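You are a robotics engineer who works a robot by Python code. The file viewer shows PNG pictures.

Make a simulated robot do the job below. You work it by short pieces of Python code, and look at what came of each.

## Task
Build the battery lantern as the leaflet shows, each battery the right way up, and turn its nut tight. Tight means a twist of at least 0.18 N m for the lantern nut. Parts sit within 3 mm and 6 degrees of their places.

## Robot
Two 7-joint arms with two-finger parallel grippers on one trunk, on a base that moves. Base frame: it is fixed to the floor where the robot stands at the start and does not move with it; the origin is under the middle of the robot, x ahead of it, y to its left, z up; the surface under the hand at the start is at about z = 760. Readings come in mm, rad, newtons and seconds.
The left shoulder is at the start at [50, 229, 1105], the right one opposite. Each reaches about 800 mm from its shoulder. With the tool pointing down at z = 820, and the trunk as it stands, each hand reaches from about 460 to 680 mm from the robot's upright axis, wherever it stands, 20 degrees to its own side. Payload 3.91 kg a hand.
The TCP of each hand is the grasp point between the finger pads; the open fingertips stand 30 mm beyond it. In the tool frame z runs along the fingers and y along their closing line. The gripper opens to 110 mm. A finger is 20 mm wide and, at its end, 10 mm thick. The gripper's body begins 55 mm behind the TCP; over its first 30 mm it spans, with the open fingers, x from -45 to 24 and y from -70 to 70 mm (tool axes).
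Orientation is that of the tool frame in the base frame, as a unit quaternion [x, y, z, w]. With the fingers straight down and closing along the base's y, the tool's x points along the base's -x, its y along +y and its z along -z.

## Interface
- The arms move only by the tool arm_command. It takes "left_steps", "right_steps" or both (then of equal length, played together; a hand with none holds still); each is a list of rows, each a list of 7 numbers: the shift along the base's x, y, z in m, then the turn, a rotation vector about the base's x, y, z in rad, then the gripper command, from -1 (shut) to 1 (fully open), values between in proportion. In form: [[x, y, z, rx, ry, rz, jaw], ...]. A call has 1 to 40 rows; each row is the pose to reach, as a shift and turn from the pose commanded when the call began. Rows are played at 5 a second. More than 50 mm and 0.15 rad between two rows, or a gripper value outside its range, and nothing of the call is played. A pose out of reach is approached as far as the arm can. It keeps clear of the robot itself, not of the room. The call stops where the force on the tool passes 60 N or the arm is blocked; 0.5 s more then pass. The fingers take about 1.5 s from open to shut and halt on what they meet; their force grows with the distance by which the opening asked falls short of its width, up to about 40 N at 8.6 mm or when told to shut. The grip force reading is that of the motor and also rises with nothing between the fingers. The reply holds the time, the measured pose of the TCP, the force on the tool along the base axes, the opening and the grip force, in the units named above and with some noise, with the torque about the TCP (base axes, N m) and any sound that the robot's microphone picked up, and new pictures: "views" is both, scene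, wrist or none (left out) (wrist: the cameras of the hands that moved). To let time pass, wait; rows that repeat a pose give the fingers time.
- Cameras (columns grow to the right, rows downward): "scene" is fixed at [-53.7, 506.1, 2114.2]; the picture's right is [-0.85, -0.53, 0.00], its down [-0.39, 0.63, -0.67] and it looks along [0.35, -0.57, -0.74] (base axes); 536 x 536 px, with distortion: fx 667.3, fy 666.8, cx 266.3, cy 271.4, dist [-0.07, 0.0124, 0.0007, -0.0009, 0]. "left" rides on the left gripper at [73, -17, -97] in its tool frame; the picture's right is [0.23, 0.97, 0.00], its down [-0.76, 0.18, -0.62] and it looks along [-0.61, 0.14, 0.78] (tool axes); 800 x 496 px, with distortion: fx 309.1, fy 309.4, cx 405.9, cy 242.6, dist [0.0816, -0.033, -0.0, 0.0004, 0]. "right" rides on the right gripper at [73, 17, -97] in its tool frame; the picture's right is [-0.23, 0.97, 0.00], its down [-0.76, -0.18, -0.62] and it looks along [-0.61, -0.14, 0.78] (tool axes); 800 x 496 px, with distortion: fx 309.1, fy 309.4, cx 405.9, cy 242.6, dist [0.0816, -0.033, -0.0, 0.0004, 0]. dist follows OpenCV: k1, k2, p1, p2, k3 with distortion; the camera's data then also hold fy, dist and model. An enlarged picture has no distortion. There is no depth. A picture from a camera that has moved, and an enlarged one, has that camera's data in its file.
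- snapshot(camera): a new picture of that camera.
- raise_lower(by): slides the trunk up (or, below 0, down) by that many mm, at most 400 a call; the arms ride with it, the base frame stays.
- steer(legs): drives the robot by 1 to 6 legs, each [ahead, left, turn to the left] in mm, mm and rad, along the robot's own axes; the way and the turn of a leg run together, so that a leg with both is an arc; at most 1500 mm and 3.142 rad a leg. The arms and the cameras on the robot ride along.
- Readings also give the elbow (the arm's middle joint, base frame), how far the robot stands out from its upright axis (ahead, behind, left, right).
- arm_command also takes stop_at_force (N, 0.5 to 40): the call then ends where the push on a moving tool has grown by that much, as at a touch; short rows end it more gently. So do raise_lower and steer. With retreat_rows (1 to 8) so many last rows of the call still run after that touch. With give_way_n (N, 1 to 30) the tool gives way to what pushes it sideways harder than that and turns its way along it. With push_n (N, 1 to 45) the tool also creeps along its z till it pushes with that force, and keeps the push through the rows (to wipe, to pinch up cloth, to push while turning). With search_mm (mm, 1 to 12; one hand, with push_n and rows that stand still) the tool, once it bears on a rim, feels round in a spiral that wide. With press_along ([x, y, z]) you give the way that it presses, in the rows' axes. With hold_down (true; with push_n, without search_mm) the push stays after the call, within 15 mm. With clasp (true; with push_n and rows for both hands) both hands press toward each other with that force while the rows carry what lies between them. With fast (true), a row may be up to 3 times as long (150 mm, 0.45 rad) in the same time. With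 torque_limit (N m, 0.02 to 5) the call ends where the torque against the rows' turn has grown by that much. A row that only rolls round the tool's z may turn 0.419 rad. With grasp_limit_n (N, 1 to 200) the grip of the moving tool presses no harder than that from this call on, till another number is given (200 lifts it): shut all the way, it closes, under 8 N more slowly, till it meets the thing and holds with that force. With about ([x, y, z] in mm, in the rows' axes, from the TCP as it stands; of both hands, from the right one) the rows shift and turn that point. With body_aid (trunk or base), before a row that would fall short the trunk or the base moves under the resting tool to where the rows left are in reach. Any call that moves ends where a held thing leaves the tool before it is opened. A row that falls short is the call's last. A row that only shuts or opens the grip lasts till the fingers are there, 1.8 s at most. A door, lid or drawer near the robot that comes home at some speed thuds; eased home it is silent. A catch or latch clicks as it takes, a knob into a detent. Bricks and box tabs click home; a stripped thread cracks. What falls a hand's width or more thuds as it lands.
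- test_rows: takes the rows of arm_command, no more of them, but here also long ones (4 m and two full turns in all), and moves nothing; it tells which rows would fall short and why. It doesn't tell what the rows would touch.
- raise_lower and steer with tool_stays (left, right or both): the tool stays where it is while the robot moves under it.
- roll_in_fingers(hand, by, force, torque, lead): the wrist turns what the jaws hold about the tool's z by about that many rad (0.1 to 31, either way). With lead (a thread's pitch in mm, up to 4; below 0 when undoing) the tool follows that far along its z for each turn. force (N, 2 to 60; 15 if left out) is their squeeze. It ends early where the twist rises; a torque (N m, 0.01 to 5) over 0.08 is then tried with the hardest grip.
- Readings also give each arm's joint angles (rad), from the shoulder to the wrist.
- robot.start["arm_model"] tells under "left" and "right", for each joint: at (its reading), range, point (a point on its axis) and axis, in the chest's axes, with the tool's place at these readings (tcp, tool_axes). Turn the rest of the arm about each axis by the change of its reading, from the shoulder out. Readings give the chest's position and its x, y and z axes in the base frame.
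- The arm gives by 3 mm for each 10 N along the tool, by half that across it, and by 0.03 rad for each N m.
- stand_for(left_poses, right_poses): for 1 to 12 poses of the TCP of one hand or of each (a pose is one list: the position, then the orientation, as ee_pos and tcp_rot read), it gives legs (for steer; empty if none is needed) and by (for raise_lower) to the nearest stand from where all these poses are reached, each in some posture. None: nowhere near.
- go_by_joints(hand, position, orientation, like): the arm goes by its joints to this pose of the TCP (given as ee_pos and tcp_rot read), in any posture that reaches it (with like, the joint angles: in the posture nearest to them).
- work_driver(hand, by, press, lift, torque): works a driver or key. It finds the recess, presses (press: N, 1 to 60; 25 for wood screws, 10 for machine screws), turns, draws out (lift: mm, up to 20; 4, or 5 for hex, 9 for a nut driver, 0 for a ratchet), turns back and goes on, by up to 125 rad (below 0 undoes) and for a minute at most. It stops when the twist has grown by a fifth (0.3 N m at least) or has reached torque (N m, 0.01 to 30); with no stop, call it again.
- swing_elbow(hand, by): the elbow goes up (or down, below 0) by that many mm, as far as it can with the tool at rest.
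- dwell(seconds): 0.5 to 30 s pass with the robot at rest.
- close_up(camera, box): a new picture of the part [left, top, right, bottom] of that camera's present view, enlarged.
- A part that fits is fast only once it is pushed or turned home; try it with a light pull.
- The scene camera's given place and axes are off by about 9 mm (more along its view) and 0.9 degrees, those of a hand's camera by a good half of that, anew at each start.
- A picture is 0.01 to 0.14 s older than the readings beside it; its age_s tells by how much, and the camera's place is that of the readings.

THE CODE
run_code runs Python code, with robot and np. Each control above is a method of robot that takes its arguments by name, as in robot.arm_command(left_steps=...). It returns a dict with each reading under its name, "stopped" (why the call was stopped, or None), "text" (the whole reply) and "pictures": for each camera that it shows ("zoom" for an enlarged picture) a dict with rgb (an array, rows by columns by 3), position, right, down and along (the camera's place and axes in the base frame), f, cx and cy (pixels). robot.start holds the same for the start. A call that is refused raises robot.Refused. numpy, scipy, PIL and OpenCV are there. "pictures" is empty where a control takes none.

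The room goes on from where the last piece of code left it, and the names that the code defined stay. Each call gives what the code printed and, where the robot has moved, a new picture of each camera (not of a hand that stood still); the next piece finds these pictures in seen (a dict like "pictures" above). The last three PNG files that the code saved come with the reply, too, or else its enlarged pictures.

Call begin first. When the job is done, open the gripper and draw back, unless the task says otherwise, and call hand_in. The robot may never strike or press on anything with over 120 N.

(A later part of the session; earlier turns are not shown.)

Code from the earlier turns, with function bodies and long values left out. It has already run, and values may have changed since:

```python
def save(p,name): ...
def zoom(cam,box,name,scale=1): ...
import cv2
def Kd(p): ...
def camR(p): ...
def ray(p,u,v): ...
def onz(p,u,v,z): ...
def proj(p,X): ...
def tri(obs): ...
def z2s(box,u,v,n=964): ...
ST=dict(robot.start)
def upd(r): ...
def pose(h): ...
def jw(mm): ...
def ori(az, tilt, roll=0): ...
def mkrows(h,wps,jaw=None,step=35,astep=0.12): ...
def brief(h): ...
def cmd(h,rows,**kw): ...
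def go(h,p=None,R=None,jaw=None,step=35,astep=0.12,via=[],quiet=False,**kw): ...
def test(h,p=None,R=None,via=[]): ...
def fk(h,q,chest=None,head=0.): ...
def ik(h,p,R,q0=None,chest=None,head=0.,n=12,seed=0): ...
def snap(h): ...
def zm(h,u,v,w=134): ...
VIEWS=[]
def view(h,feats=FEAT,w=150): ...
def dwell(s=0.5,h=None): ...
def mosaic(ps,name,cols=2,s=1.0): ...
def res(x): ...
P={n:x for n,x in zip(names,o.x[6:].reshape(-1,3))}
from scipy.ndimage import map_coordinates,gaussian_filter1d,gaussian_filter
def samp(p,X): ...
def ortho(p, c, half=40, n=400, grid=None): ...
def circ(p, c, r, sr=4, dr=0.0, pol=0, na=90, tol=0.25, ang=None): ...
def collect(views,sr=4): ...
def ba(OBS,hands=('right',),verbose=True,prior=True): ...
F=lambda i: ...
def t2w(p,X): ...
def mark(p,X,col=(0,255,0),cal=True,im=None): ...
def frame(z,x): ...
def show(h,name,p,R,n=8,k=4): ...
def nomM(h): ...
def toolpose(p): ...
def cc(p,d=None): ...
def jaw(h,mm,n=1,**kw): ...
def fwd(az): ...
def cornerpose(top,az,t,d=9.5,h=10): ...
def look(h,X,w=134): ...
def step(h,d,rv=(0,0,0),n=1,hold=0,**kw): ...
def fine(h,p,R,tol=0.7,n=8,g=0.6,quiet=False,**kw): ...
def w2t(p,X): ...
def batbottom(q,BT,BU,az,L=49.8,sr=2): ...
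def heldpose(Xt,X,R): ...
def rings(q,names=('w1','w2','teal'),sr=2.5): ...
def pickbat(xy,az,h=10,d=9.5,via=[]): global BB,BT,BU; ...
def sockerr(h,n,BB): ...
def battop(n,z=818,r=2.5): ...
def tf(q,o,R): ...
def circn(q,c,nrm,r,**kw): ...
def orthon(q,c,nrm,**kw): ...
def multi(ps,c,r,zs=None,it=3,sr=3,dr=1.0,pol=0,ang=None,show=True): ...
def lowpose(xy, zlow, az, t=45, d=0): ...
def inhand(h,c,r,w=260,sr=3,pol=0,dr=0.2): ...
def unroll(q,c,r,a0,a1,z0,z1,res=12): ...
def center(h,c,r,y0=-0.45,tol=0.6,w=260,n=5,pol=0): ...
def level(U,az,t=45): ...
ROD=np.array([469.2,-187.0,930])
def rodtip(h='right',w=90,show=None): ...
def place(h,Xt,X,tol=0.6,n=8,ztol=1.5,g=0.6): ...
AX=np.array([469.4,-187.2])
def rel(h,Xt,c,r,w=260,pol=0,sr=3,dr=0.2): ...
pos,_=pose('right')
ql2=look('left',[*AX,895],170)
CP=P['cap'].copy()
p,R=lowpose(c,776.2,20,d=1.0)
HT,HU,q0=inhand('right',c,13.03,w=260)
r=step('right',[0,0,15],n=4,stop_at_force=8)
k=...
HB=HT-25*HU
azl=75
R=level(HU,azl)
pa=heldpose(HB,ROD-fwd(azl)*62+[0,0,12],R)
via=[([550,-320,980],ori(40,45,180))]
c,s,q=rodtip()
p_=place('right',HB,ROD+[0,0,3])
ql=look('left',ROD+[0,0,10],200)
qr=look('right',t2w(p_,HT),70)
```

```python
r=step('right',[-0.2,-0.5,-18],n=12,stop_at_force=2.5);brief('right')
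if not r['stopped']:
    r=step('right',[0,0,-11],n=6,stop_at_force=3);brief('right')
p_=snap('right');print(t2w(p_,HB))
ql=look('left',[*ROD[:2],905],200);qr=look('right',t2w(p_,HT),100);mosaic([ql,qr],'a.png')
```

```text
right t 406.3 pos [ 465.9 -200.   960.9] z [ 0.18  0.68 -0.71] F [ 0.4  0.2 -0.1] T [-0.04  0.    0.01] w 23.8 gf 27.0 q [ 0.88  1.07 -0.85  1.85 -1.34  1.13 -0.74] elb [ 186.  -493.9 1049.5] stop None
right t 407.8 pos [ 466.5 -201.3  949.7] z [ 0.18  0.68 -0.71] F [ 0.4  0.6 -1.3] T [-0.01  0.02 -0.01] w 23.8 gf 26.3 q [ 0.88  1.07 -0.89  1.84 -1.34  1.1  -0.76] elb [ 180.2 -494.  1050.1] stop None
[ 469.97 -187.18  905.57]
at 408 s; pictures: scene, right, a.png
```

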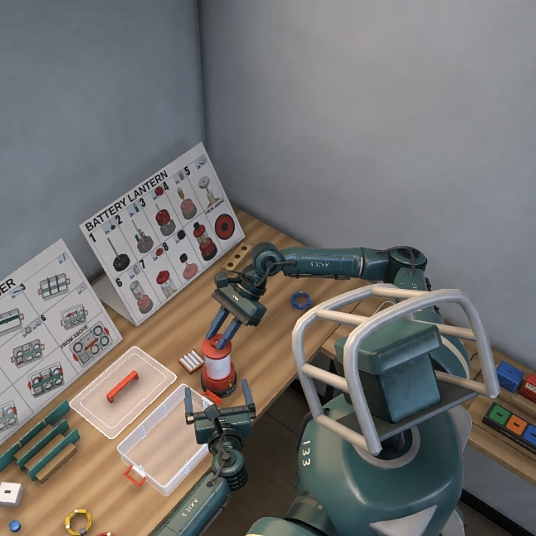

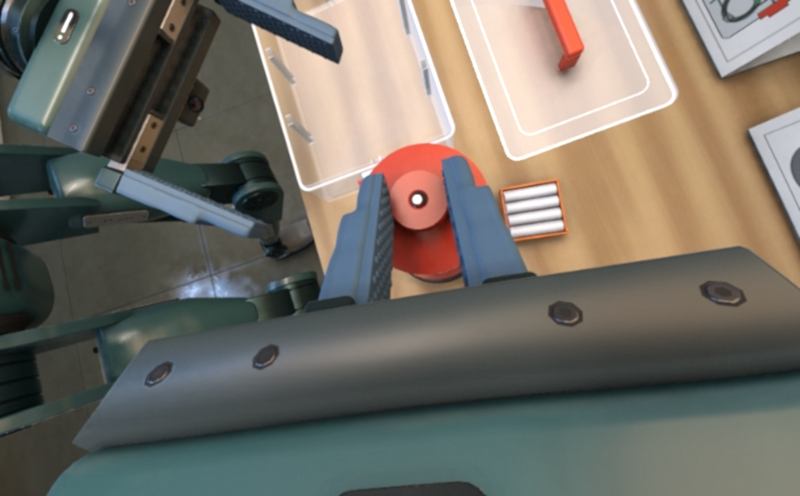

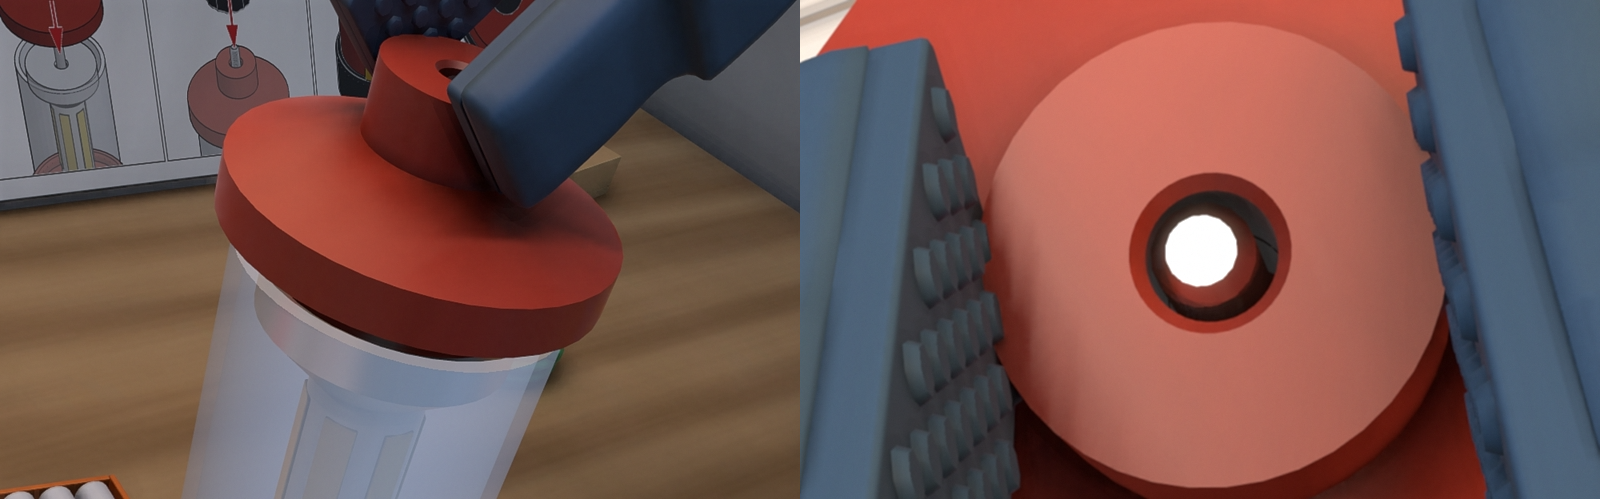

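```python
r=step('right',[-0.5,0,-14],n=14,stop_at_force=5);brief('right')
p_=snap('right');print(t2w(p_,HB))
ql=look('left',[*ROD[:2],905],200);qr=look('right',t2w(p_,HT),100);mosaic([ql,qr],'a.png')
```

```text
right t 411.1 pos [ 465.  -201.4  940.9] z [ 0.19  0.69 -0.7 ] F [1.  0.3 1.5] T [ 0.04 -0.01  0.02] w 23.8 gf 26.3 q [ 0.85  1.07 -0.89  1.84 -1.35  1.07 -0.78] elb [ 177.5 -493.4 1046.9] stop stopped in row 14 (right hand): the force on the tool changed by as much as was asked; the commanded pose now lies on the row's line, as far along as the tool got
[ 468.26 -187.38  897.11]
at 411 s; pictures: scene, right, a.png
```

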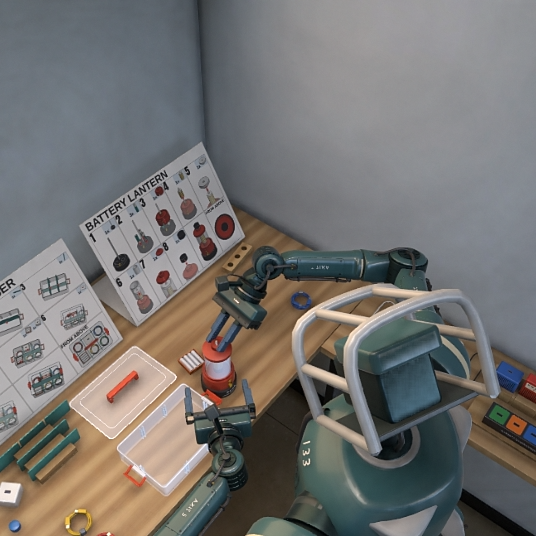

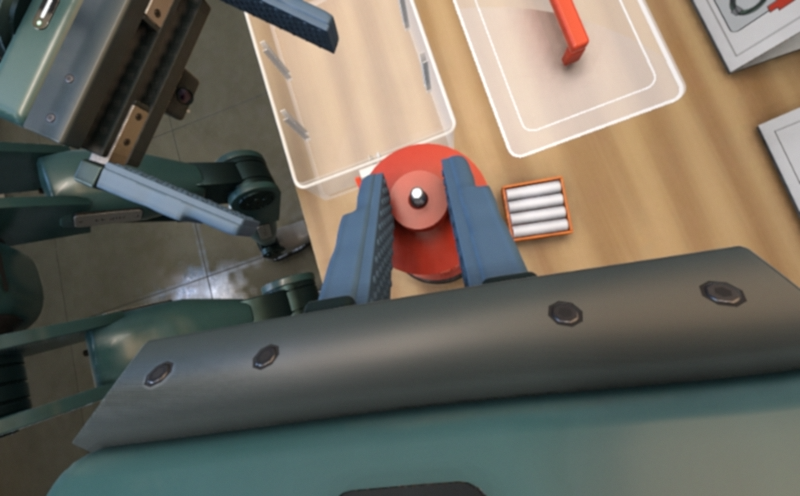

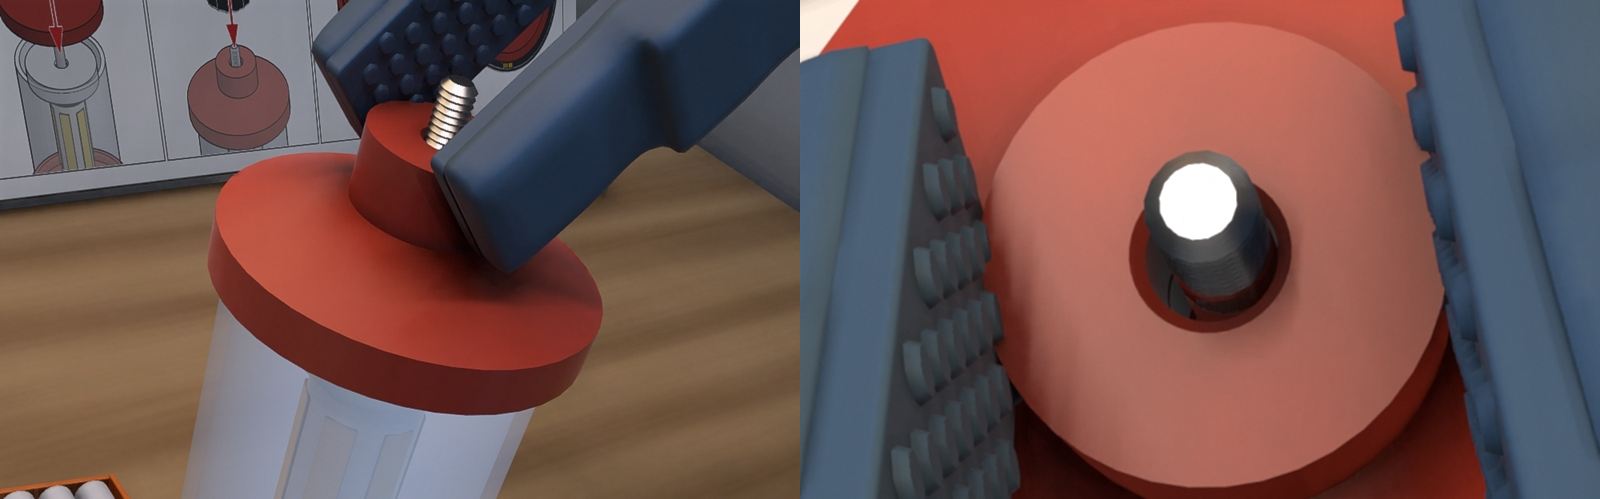

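```python
jaw('right',38);pos,_=pose('right')
go('right',pos-fwd(azl)*45+[0,0,45],R,step=12);dwell(0.5)
qr=look('right',[*AX,922],200);ql2=look('left',[*AX,915],190)
multi([cc(qr),cc(ql2)],[*AX,922],13.03,dr=0.2)
NUT=np.array([455,-600,777.])
Rv=ori(80,0,180)
via=[([465,-400,950],ori(75,20,180)),([455,-560,880],Rv)]
test('right',[455,-600,795],Rv,via=via+[([455,-600,860],Rv)])
go('right',[455,-585,860],Rv,via=via);dwell(0.5)
q1=look('right',NUT,200)
mosaic([qr,ql2,q1,VIEWS[1]['nut']],'a.png')
```

```text
>> right joints allow a turn about the tool's z of: [3.84, -2.269]
right t 412.0 pos [ 465.1 -201.3  940.9] z [ 0.17  0.68 -0.71] F [-0.4 -0.8 -0.6] T [ 0.   -0.01  0.01] w 37.8 gf 0.2 q [ 0.86  1.07 -0.89  1.84 -1.35  1.09 -0.77] elb [ 181.3 -497.2 1047.9] stop None
  >> right joints allow a turn about the tool's z of: [3.84, -2.094]
right t 413.6 pos [ 453.5 -244.8  985.3] z [ 0.19  0.68 -0.71] F [0.1 1.  0.6] T [ 0.   -0.02 -0.02] w 37.8 gf 0.1 q [ 0.88  1.2  -0.81  1.86 -1.21  1.16 -0.83] elb [ 154.4 -514.4 1075.3] stop None
[ 469.13 -188.05  922.79] 13.08 [0.82, 0.82] [13.06 13.09]
every row is in reach
  >> right joints allow a turn about the tool's z of: [4.538, -1.396]
right t 417.1 pos [ 454.2 -585.8  860.1] z [ 0. -0. -1.] F [-0.2 -0.4 -0.9] T [0.02 0.03 0.  ] w 37.8 gf 0.0 q [ 0.96  1.19 -0.97  1.06 -1.77  1.48 -1.59] elb [ 164.4 -509.5 1077.9] stop None
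at 418 s; pictures: scene, right, a.png
```

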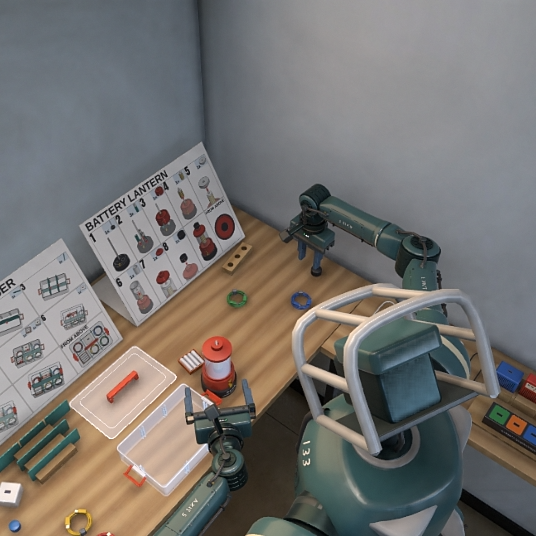

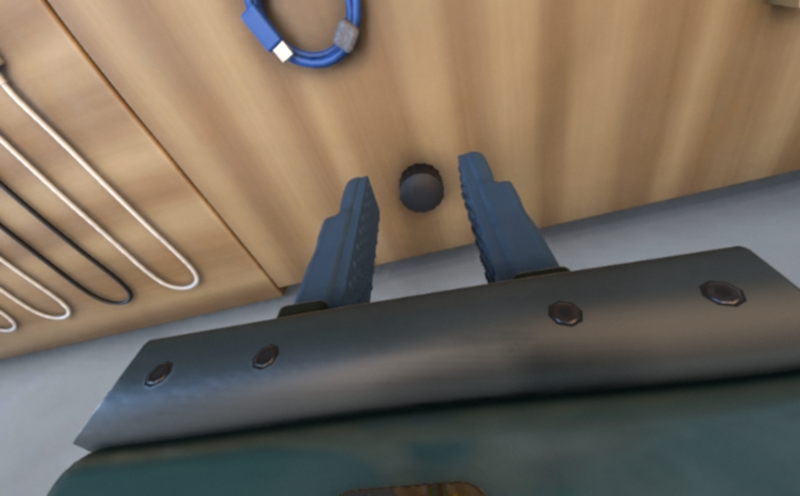

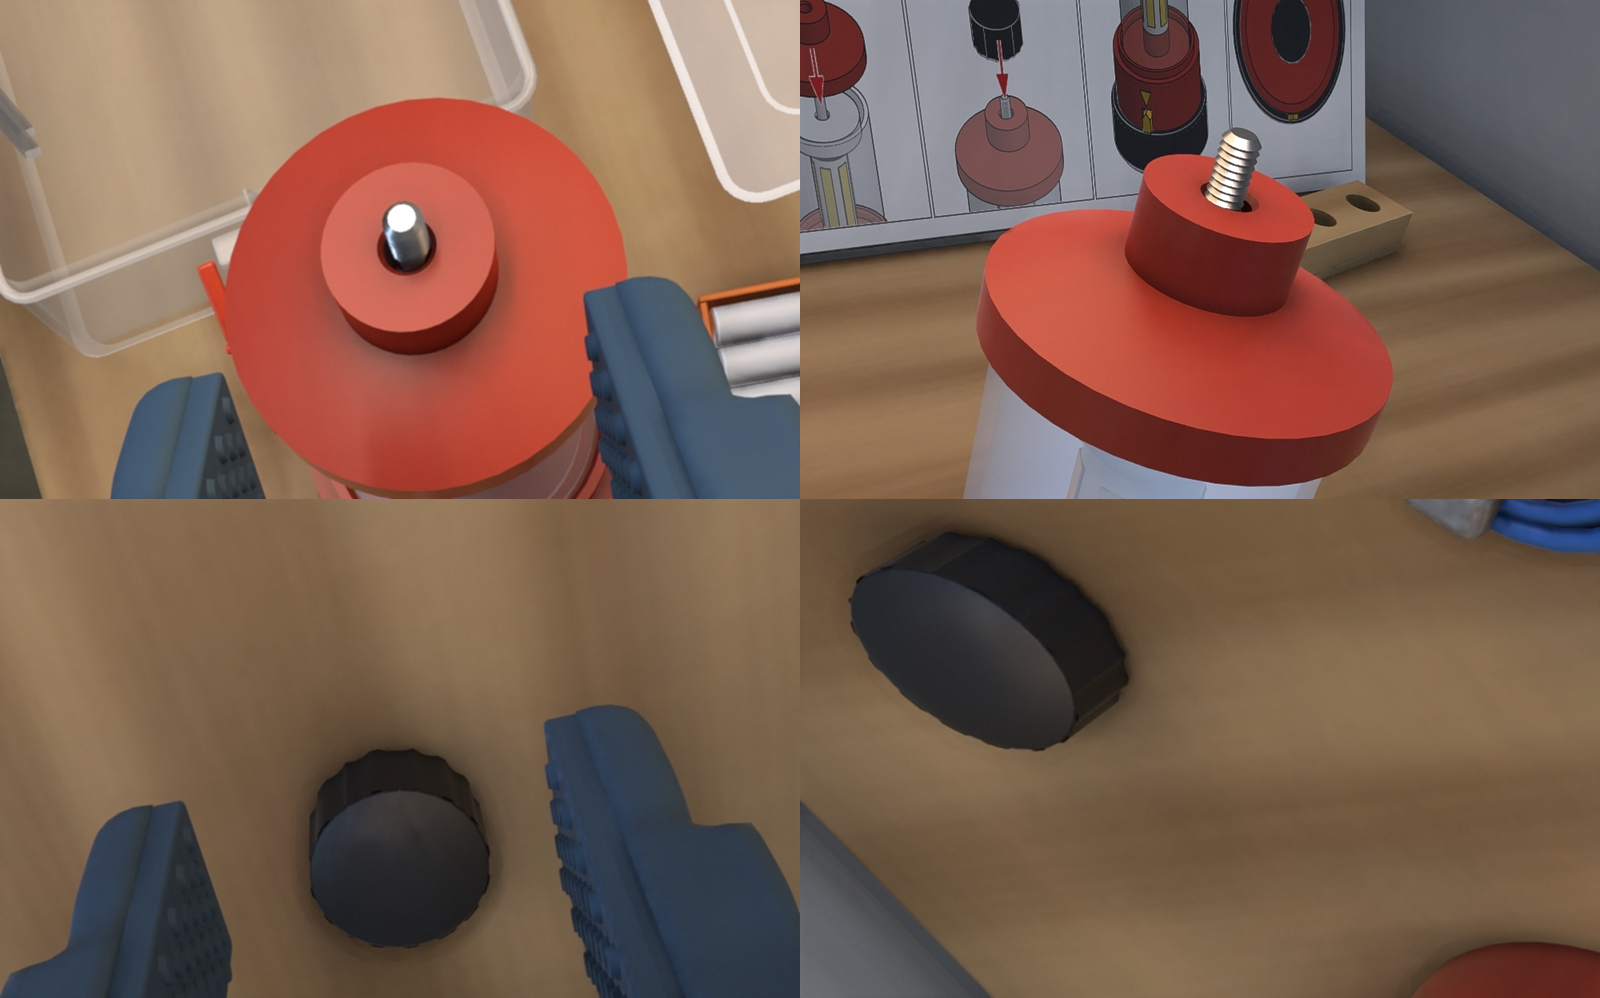

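```python
X,e=tri([(cc(q1),400,370),(cc(VIEWS[1]['nut']),163,160)]);print(X,e)
nc,nr=multi([cc(q1),cc(VIEWS[1]['nut']),cc(VIEWS[0]['nut'])],X,14.5,dr=1.0)
mosaic([(255*(ortho(k,[*nc[:2],z],22,400,[nr])/255)**0.5).astype(np.uint8) for z in(nc[2],761) for k in(cc(q1),cc(VIEWS[1]['nut']),cc(VIEWS[0]['nut']))],'a.png',3)
```

```text
[ 446.2  -620.71  775.17] [0.56, 0.56]
[ 446.03 -621.32  775.07] 14.68 [0.35, 0.41, 0.47] [14.78 14.66 14.61]
at 418 s; pictures: a.png
```

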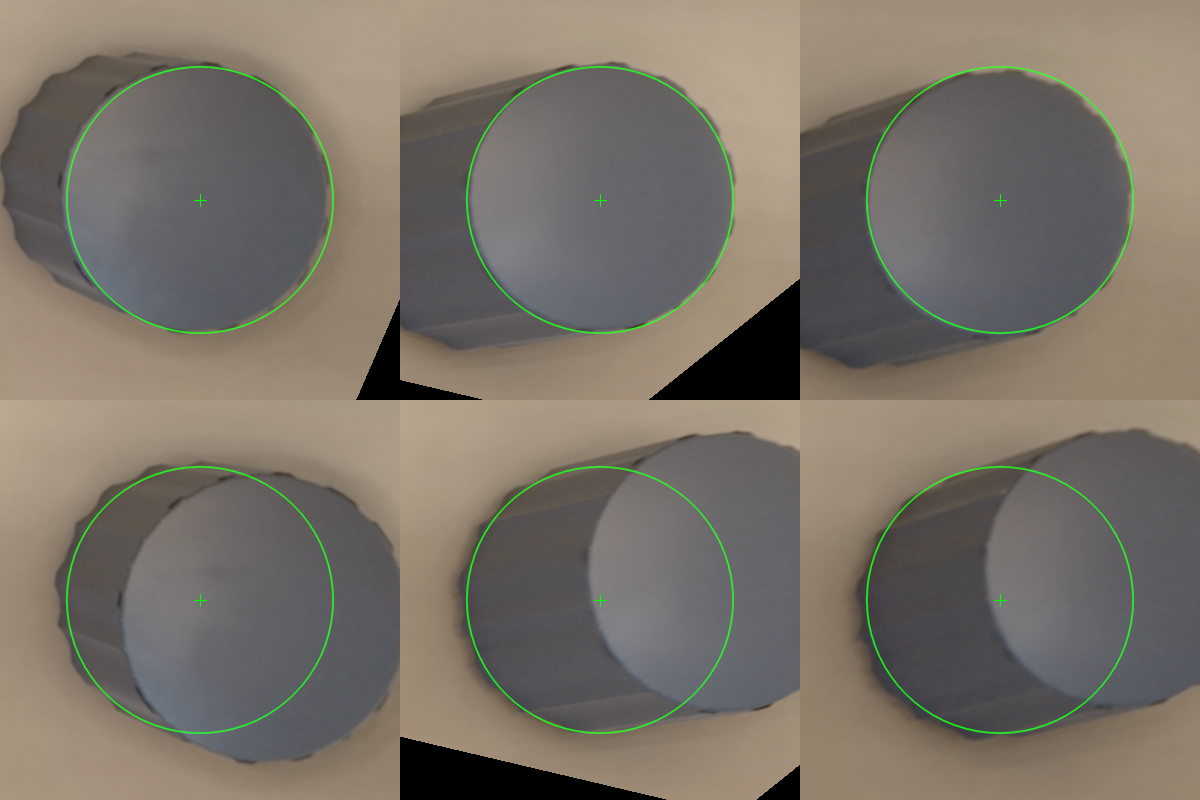

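```python
print(ST['stands out'],ST['robot x, y, heading'],pose('right')[0])
p_=snap('right');k=cc(p_)
for u,v in[(285,288),(400,262),(560,225),(790,172)]: print(onz(k,u,v,760.5))
a=zm('right',620,215,134);b=zm('scene',372,283,90)
mosaic([a,b],'a.png')
```

```text
[513.0, 295.0, 404.0, 633.0] [-0.0, -3.5, 0.005] [ 454.4 -585.6  860.3]
[ 296.52 -670.43  760.5 ]
[ 403.44 -683.07  760.5 ]
[ 530.98 -696.69  760.5 ]
[ 673.76 -711.98  760.5 ]
at 418 s; pictures: a.png
```

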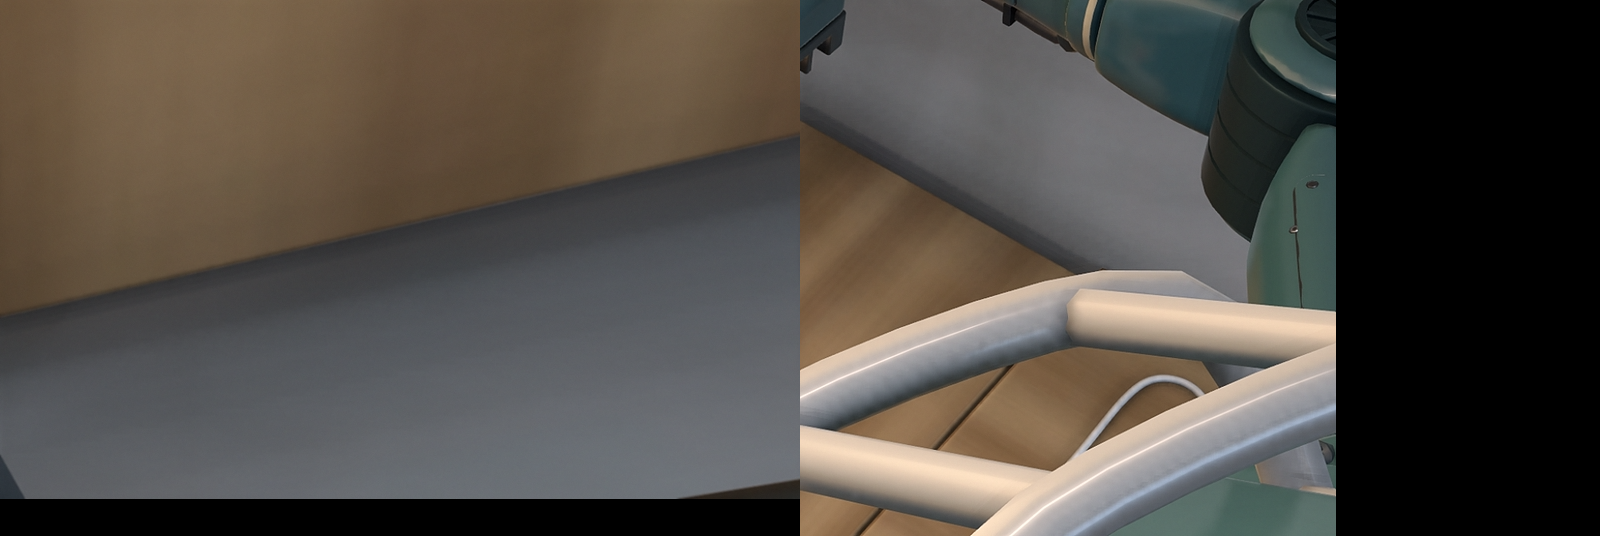

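```python
Rv=ori(84,0,180)
p=np.array([nc[0],nc[1],793.3])
go('right',p+[0,0,30],Rv,jaw=jw(44),step=10,stop_at_force=4);fine('right',p+[0,0,30],Rv,n=3,tol=1.0);print(ST['stands out'])
q=look('right',nc,200);c,r,s=circ(cc(q),nc,14.65,sr=3,dr=0.3);print(c,r,s)
p=np.array([c[0],c[1],793.3])
r=go('right',p,Rv,step=6,stop_at_force=4);fine('right',p,Rv,n=3,stop_at_force=4)
for k in range(6):
    q=look('right',nc,200);c,r,s=circ(cc(q),nc,14.65,sr=3,dr=0.3);e=w2t(q,c);print(c,r,s,e)
    if abs(e[0])<0.45 and abs(e[1]+0.45)<0.9: break
    step('right',pose('right')[1].apply([e[0]*.6,(e[1]+.45)*.6,0]),hold=1)
save(q,'a.png')
```

```text
>> right joints allow a turn about the tool's z of: [4.712, -1.222]
right t 420.1 pos [ 447.1 -620.9  823.4] z [-0.  0. -1.] F [ 0.8 -0.2  0.2] T [-0.01 -0.05  0.02] w 44.0 gf 0.0 q [ 0.94  1.13 -0.98  0.85 -1.76  1.41 -1.8 ] elb [ 174.6 -503.8 1066.9] stop None
fine right 2 [ 445.1 -621.   823.2] err [-0.93  0.32 -0.1 ] [-0.32  0.02  0.16] F [0.4 0.1 0.1]
[504.0, 295.0, 404.0, 667.0]
[ 446.49 -621.4   775.07] 14.75787891820569 0.7222222222222222
  >> right joints allow a turn about the tool's z of: [4.887, -1.047]
right t 422.8 pos [ 447.3 -619.4  792.3] z [ 0. -0. -1.] F [ 0.5  0.3 -0.7] T [ 0.04  0.03 -0.01] w 44.0 gf 0.0 q [ 0.9   1.09 -0.99  0.78 -1.76  1.34 -1.84] elb [ 181.6 -496.9 1055.3] stop None
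fine right 2 [ 446.5 -620.5  794.3] err [0.01 0.9  1.  ] [ 0.17  0.15 -0.32] F [-0.5 -0.8  0.4]
[ 446.64 -620.67  775.07] 14.837146612349187 0.6777777777777778 [ 0.42 -0.   18.31]
at 425 s; pictures: scene, right, a.png
```

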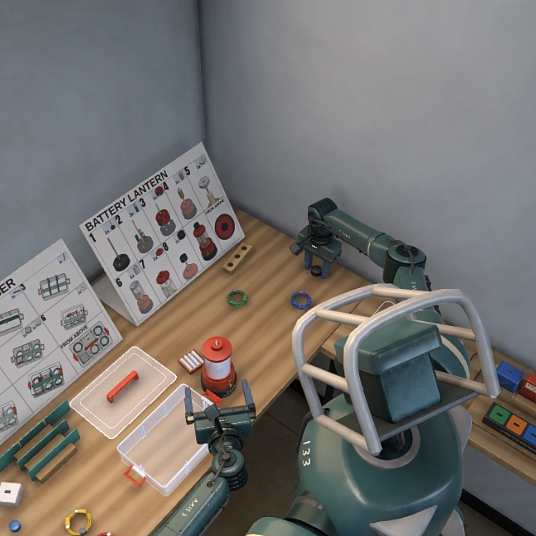

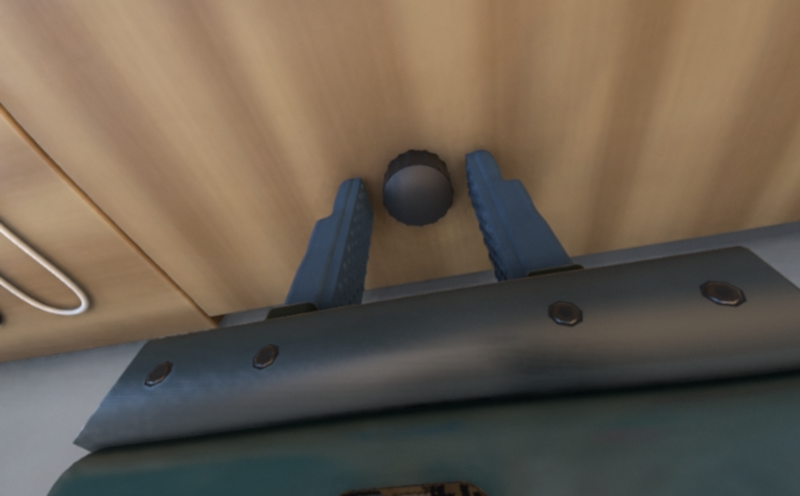

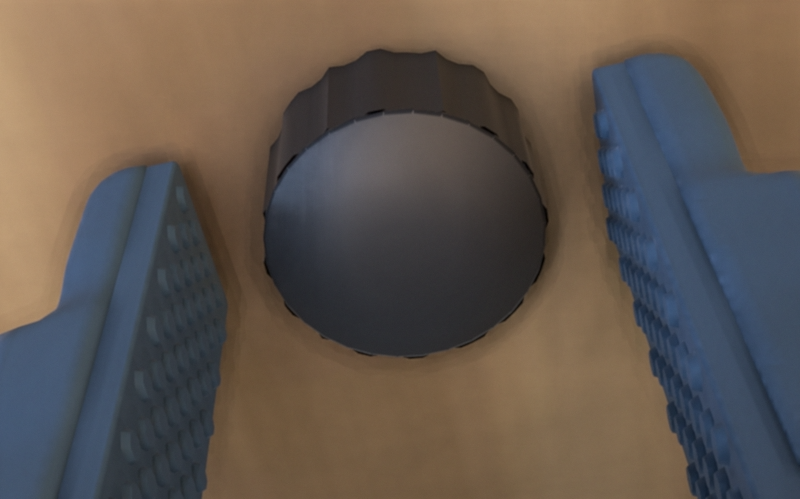

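```python
step('right',[0,0.2,-0.8],hold=1,stop_at_force=4)
jaw('right',0,grasp_limit_n=20);dwell(0.5,'right')
NT,NU,q0=inhand('right',c,14.7,w=200,dr=0.3)
r=step('right',[0,0,15],n=4,stop_at_force=8);step('right',[5,40,70],n=3);dwell(0.5,'right')
p_=snap('right');q=look('right',t2w(p_,NT),200)
x,r_,s=circ(cc(q),t2w(q,NT),14.7,sr=2,dr=0.3);print(w2t(q,x),r_,s)
Rv=ori(60,0,180)
test('right',[469,-187,975],Rv,via=[([465,-400,990],Rv),([469,-240,985],Rv)])
go('right',[469,-240,985],Rv,via=[([465,-400,990],Rv)]);dwell(0.5)
p_=snap('right');ql=look('left',t2w(p_,NT),120)
mosaic([q0,q,mark(ql,t2w(p_,[NT,NT-15*NU,[0,0,30]]))],'a.png')
```

```text
>> right joints allow a turn about the tool's z of: [4.887, -1.047]
right t 426.4 pos [ 446.1 -619.7  792.6] z [-0.  0. -1.] F [0.  0.7 0.3] T [ 0.   -0.01 -0.02] w 28.7 gf 17.3 q [ 0.91  1.08 -0.99  0.76 -1.76  1.35 -1.84] elb [ 184.1 -496.8 1053.5] stop None
right t 426.9 pos [ 446.2 -619.7  792.6] z [-0.  0. -1.] F [ 0.1 -0.7 -0.5] T [ 0.01  0.   -0.01] w 28.7 gf 18.3 q [ 0.91  1.08 -0.99  0.76 -1.76  1.35 -1.84] elb [ 185.3 -495.6 1050.3] stop None
inhand [ 445.9  -621.17  775.07] 14.81 0.71 [-0.53 -0.49 17.14] [ 0. -0. -1.]
right t 429.7 pos [ 451.1 -581.9  877.5] z [-0.  0. -1.] F [0.4 0.4 0.4] T [-0.03 -0.01  0.01] w 28.7 gf 17.7 q [ 0.98  1.21 -0.97  1.1  -1.76  1.53 -1.63] elb [ 160.2 -514.5 1085.9] stop None
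[-0.5  -0.5  17.14] 14.776625695645984 0.7333333333333333
every row is in reach
  >> right joints allow a turn about the tool's z of: [3.142, -2.793]
right t 432.5 pos [ 469.4 -238.7  985.7] z [ 0. -0. -1.] F [-0.1 -0.1 -0.8] T [ 0.05 -0.01  0.04] w 28.7 gf 17.5 q [ 1.36  0.84 -1.2   1.75 -1.67  1.81 -0.18] elb [ 265.6 -449.4 1106.6] stop None
at 433 s; pictures: scene, right, a.png
```

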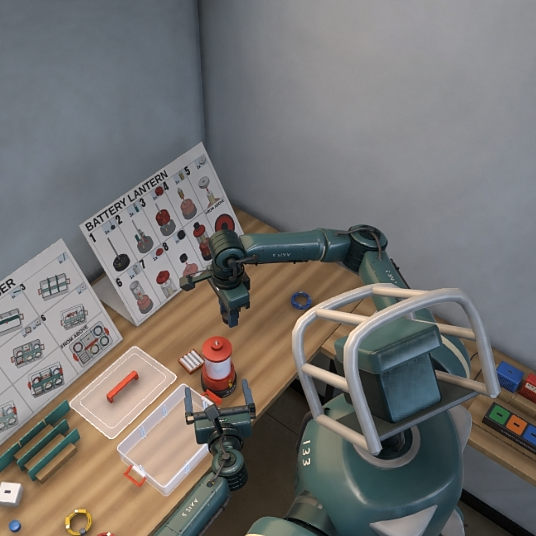

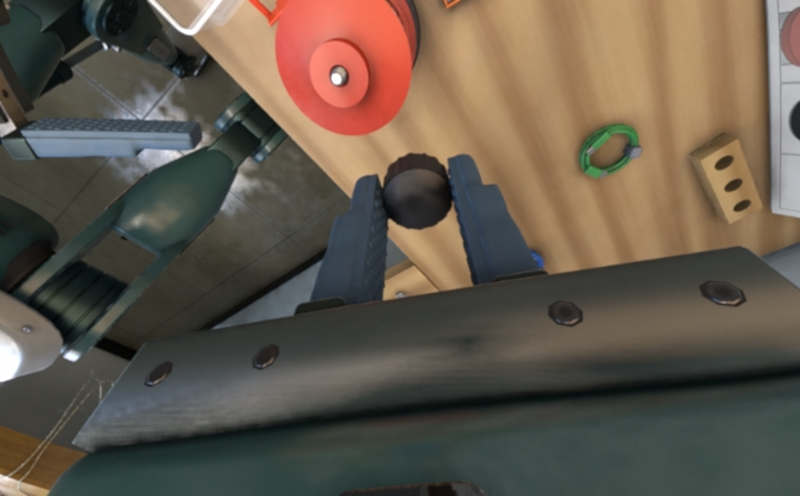

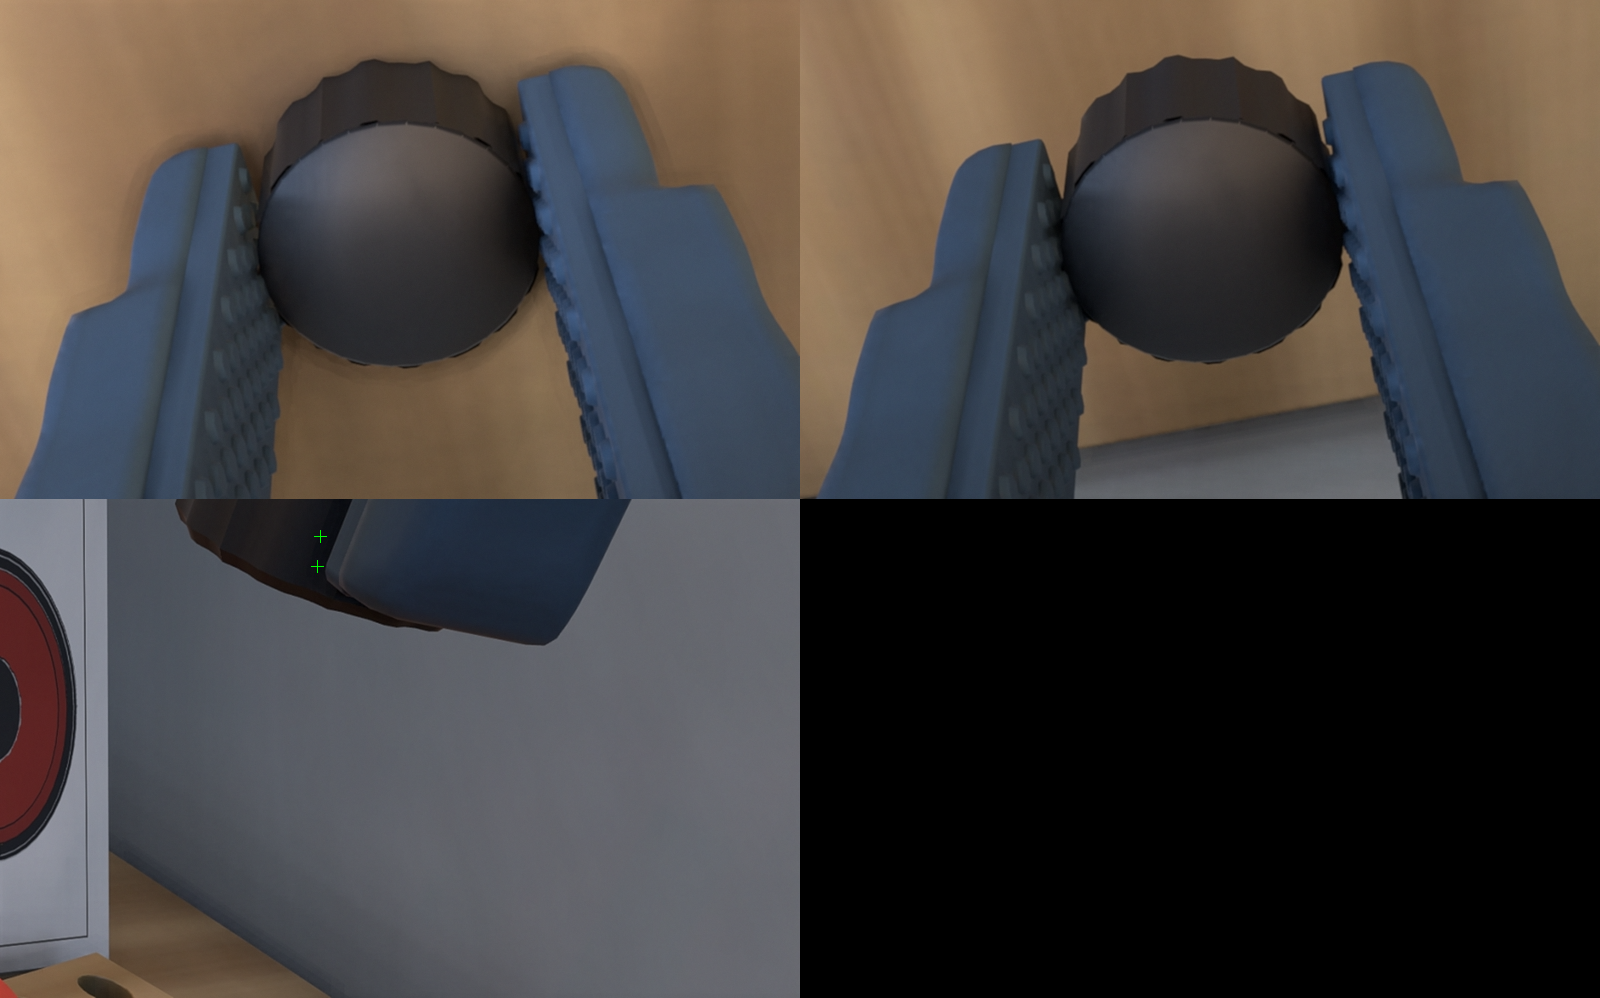

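```python
NB=NT-14.8*NU
Rv=ori(40,0,180)
go('right',heldpose(NB,ROD+[0,0,22],Rv),Rv,step=15);dwell(0.5)
c,s,qr=rodtip();ql=look('left',ROD-[0,0,4],70)
x,rr,s2=circ(cc(ql),ROD,1.98,sr=4,dr=0.1);print(x,rr,s2)
print(tri([(cc(qr),*proj(cc(qr),c)[0]),(cc(ql),*proj(cc(ql),x)[0])]))
U=unroll(cc(ql),x,2.9,70,190,920,934,res=36)
mosaic([mark(qr,[c]),mark(ql,[x]),U],'a.png')
from scipy.signal import find_peaks
for a in(110,128,146):
    Z=np.linspace(922,931,400);v=samp(cc(ql),np.stack([x[0]+2.8*np.cos(np.radians(a))+0*Z,x[1]+2.8*np.sin(np.radians(a))+0*Z,Z],-1)).sum(-1)
    print(a,Z[find_peaks(-gaussian_filter1d(v,4),prominence=20)[0]])
```

```text
>> right joints allow a turn about the tool's z of: [2.618, -3.142]
right t 434.2 pos [ 470.2 -186.7  984.5] z [-0.   -0.01 -1.  ] F [-0.2  0.4  0.2] T [ 0.02 -0.03 -0.02] w 28.7 gf 17.5 q [ 1.44  0.73 -1.28  1.74 -1.64  1.79  0.3 ] elb [ 294.5 -421.9 1111.2] stop None
rod tip right [ 471.48 -184.64  931.5 ] 4.03 0.22
[ 466.85 -183.81  931.5 ] 1.9572265977365744 0.6333333333333333
(array([ 469.7 , -185.97,  929.76]), [1.32, 1.32])
110 [923.65 924.73 925.7  926.69 927.68 928.65 929.65 930.62]
128 [923.62 924.64 925.65 926.62 927.59 928.59 929.58 930.57]
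146 [924.26 925.34 926.29 927.3  928.27 929.26 930.26]
at 435 s; pictures: scene, right, a.png
```

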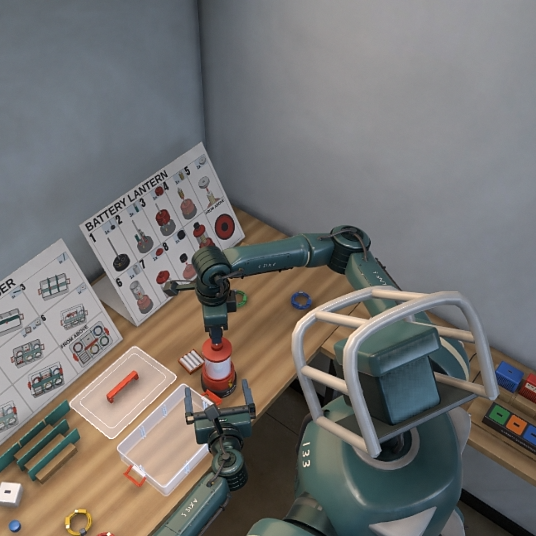

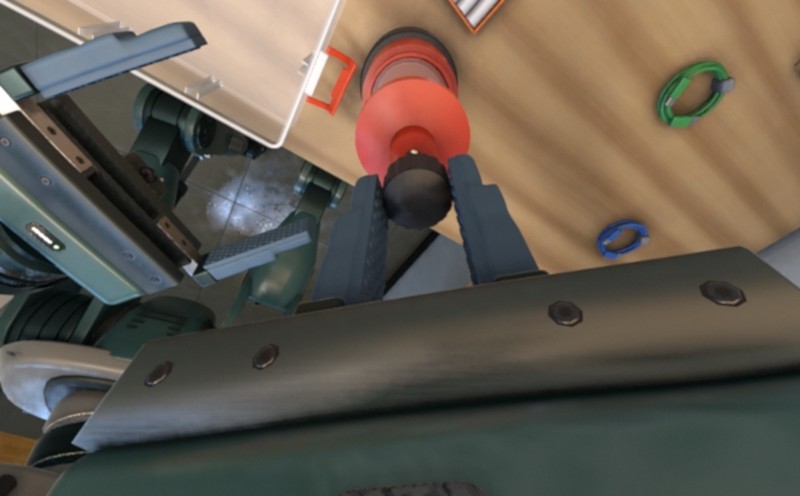

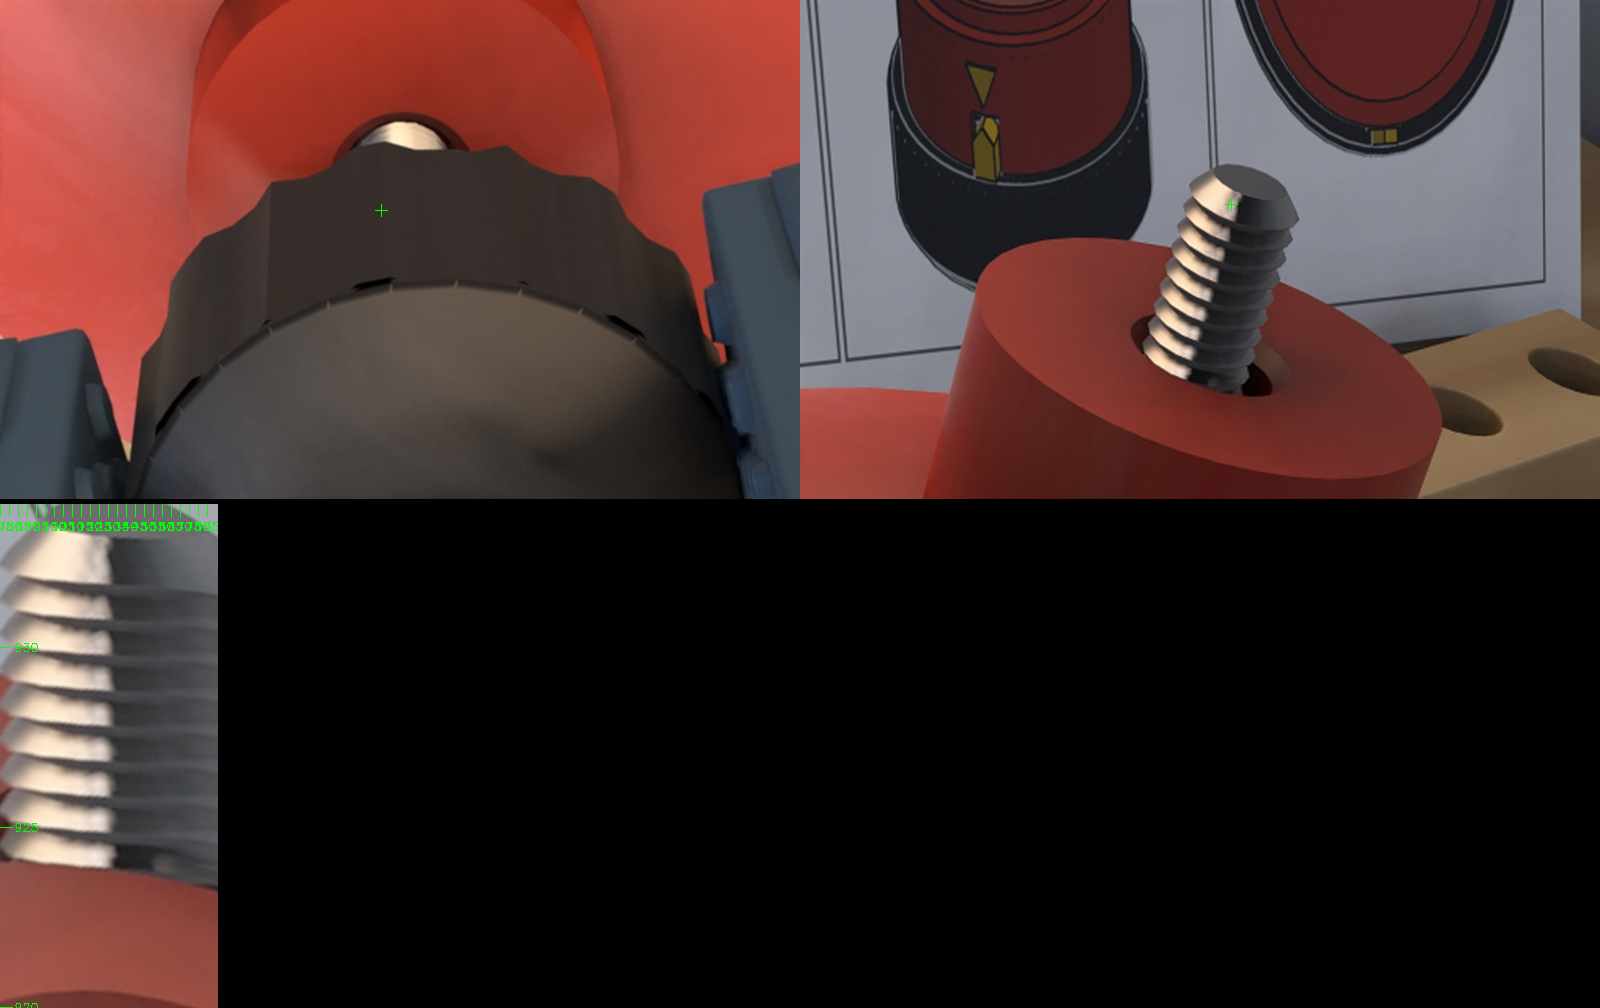

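```python
RT=np.array([469.3,-187.0,931.5])
go('right',heldpose(NB,RT+[0,0,7],Rv),Rv,step=6);fine('right',heldpose(NB,RT+[0,0,4],Rv),Rv,n=3)
p_=place('right',NB,RT+[0,0,3.5])
def vplane(q,c,half=24,z0=912,z1=952,res=16):
    # picture re-drawn on the upright plane through c that faces the camera
    d=np.array(c)-q['position'];d[2]=0;d/=np.linalg.norm(d);u=np.array([d[1],-d[0],0])
    S_=np.linspace(-half,half,int(2*half*res)+1);Z=np.linspace(z1,z0,int((z1-z0)*res)+1);zz,ss=np.meshgrid(Z,S_,indexing='ij')
    X=np.array([c[0],c[1],0])+ss[...,None]*u+zz[...,None]*np.array([0,0,1.])
    im=np.nan_to_num(samp(q,X));im=(255*(im/255)**0.6).astype(np.uint8).copy()
    for s in(-15,-3,3,15):
        x=int((s+half)*res)
        for y in range(0,len(Z),12): cv2.line(im,(x,y),(x,y+4),(0,255,0),1)
    for z in range(int(np.ceil(z0/5)*5),int(z1),5):
        y=int((z1-z)*res);cv2.line(im,(0,y),(12,y),(0,255,0),1);cv2.putText(im,str(z),(14,y+4),0,0.4,(0,255,0),1)
    return im,u
ql=look('left',RT,170);qr=look('right',RT-[0,0,10],230)
print(t2w(qr,NB),circ(cc(qr),[*RT[:2],904.5],33.05,sr=3,dr=0.2))
a,u=vplane(cc(ql),RT);b,u2=vplane(cc(qr),RT,z0=890,z1=930);print(u,u2)
mosaic([a,b,ql,qr],'a.png')
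```

```text
>> right joints allow a turn about the tool's z of: [2.618, -3.142]
right t 435.7 pos [ 469.6 -186.7  970.7] z [ 0.    0.01 -1.  ] F [-0.1  0.  -0.5] T [ 0.   -0.01  0.01] w 28.7 gf 17.6 q [ 1.41  0.74 -1.29  1.75 -1.66  1.75  0.29] elb [ 287.6 -423.9 1104.8] stop None
fine right 2 [ 469.6 -187.   967.9] err [-0.43 -0.04  0.46] [-0.12  0.32 -0.59] F [ 1.1 -0.7 -0.1]
place 0 err [ 0.43 -0.28 -0.29]
[ 468.87 -186.72  935.29] (array([ 468.11, -186.5 ,  904.5 ]), np.float64(33.176033768847915), np.float64(0.3888888888888889))
[-0.84 -0.55  0.  ] [-0.52  0.85  0.  ]
at 438 s; pictures: scene, right, a.png
```

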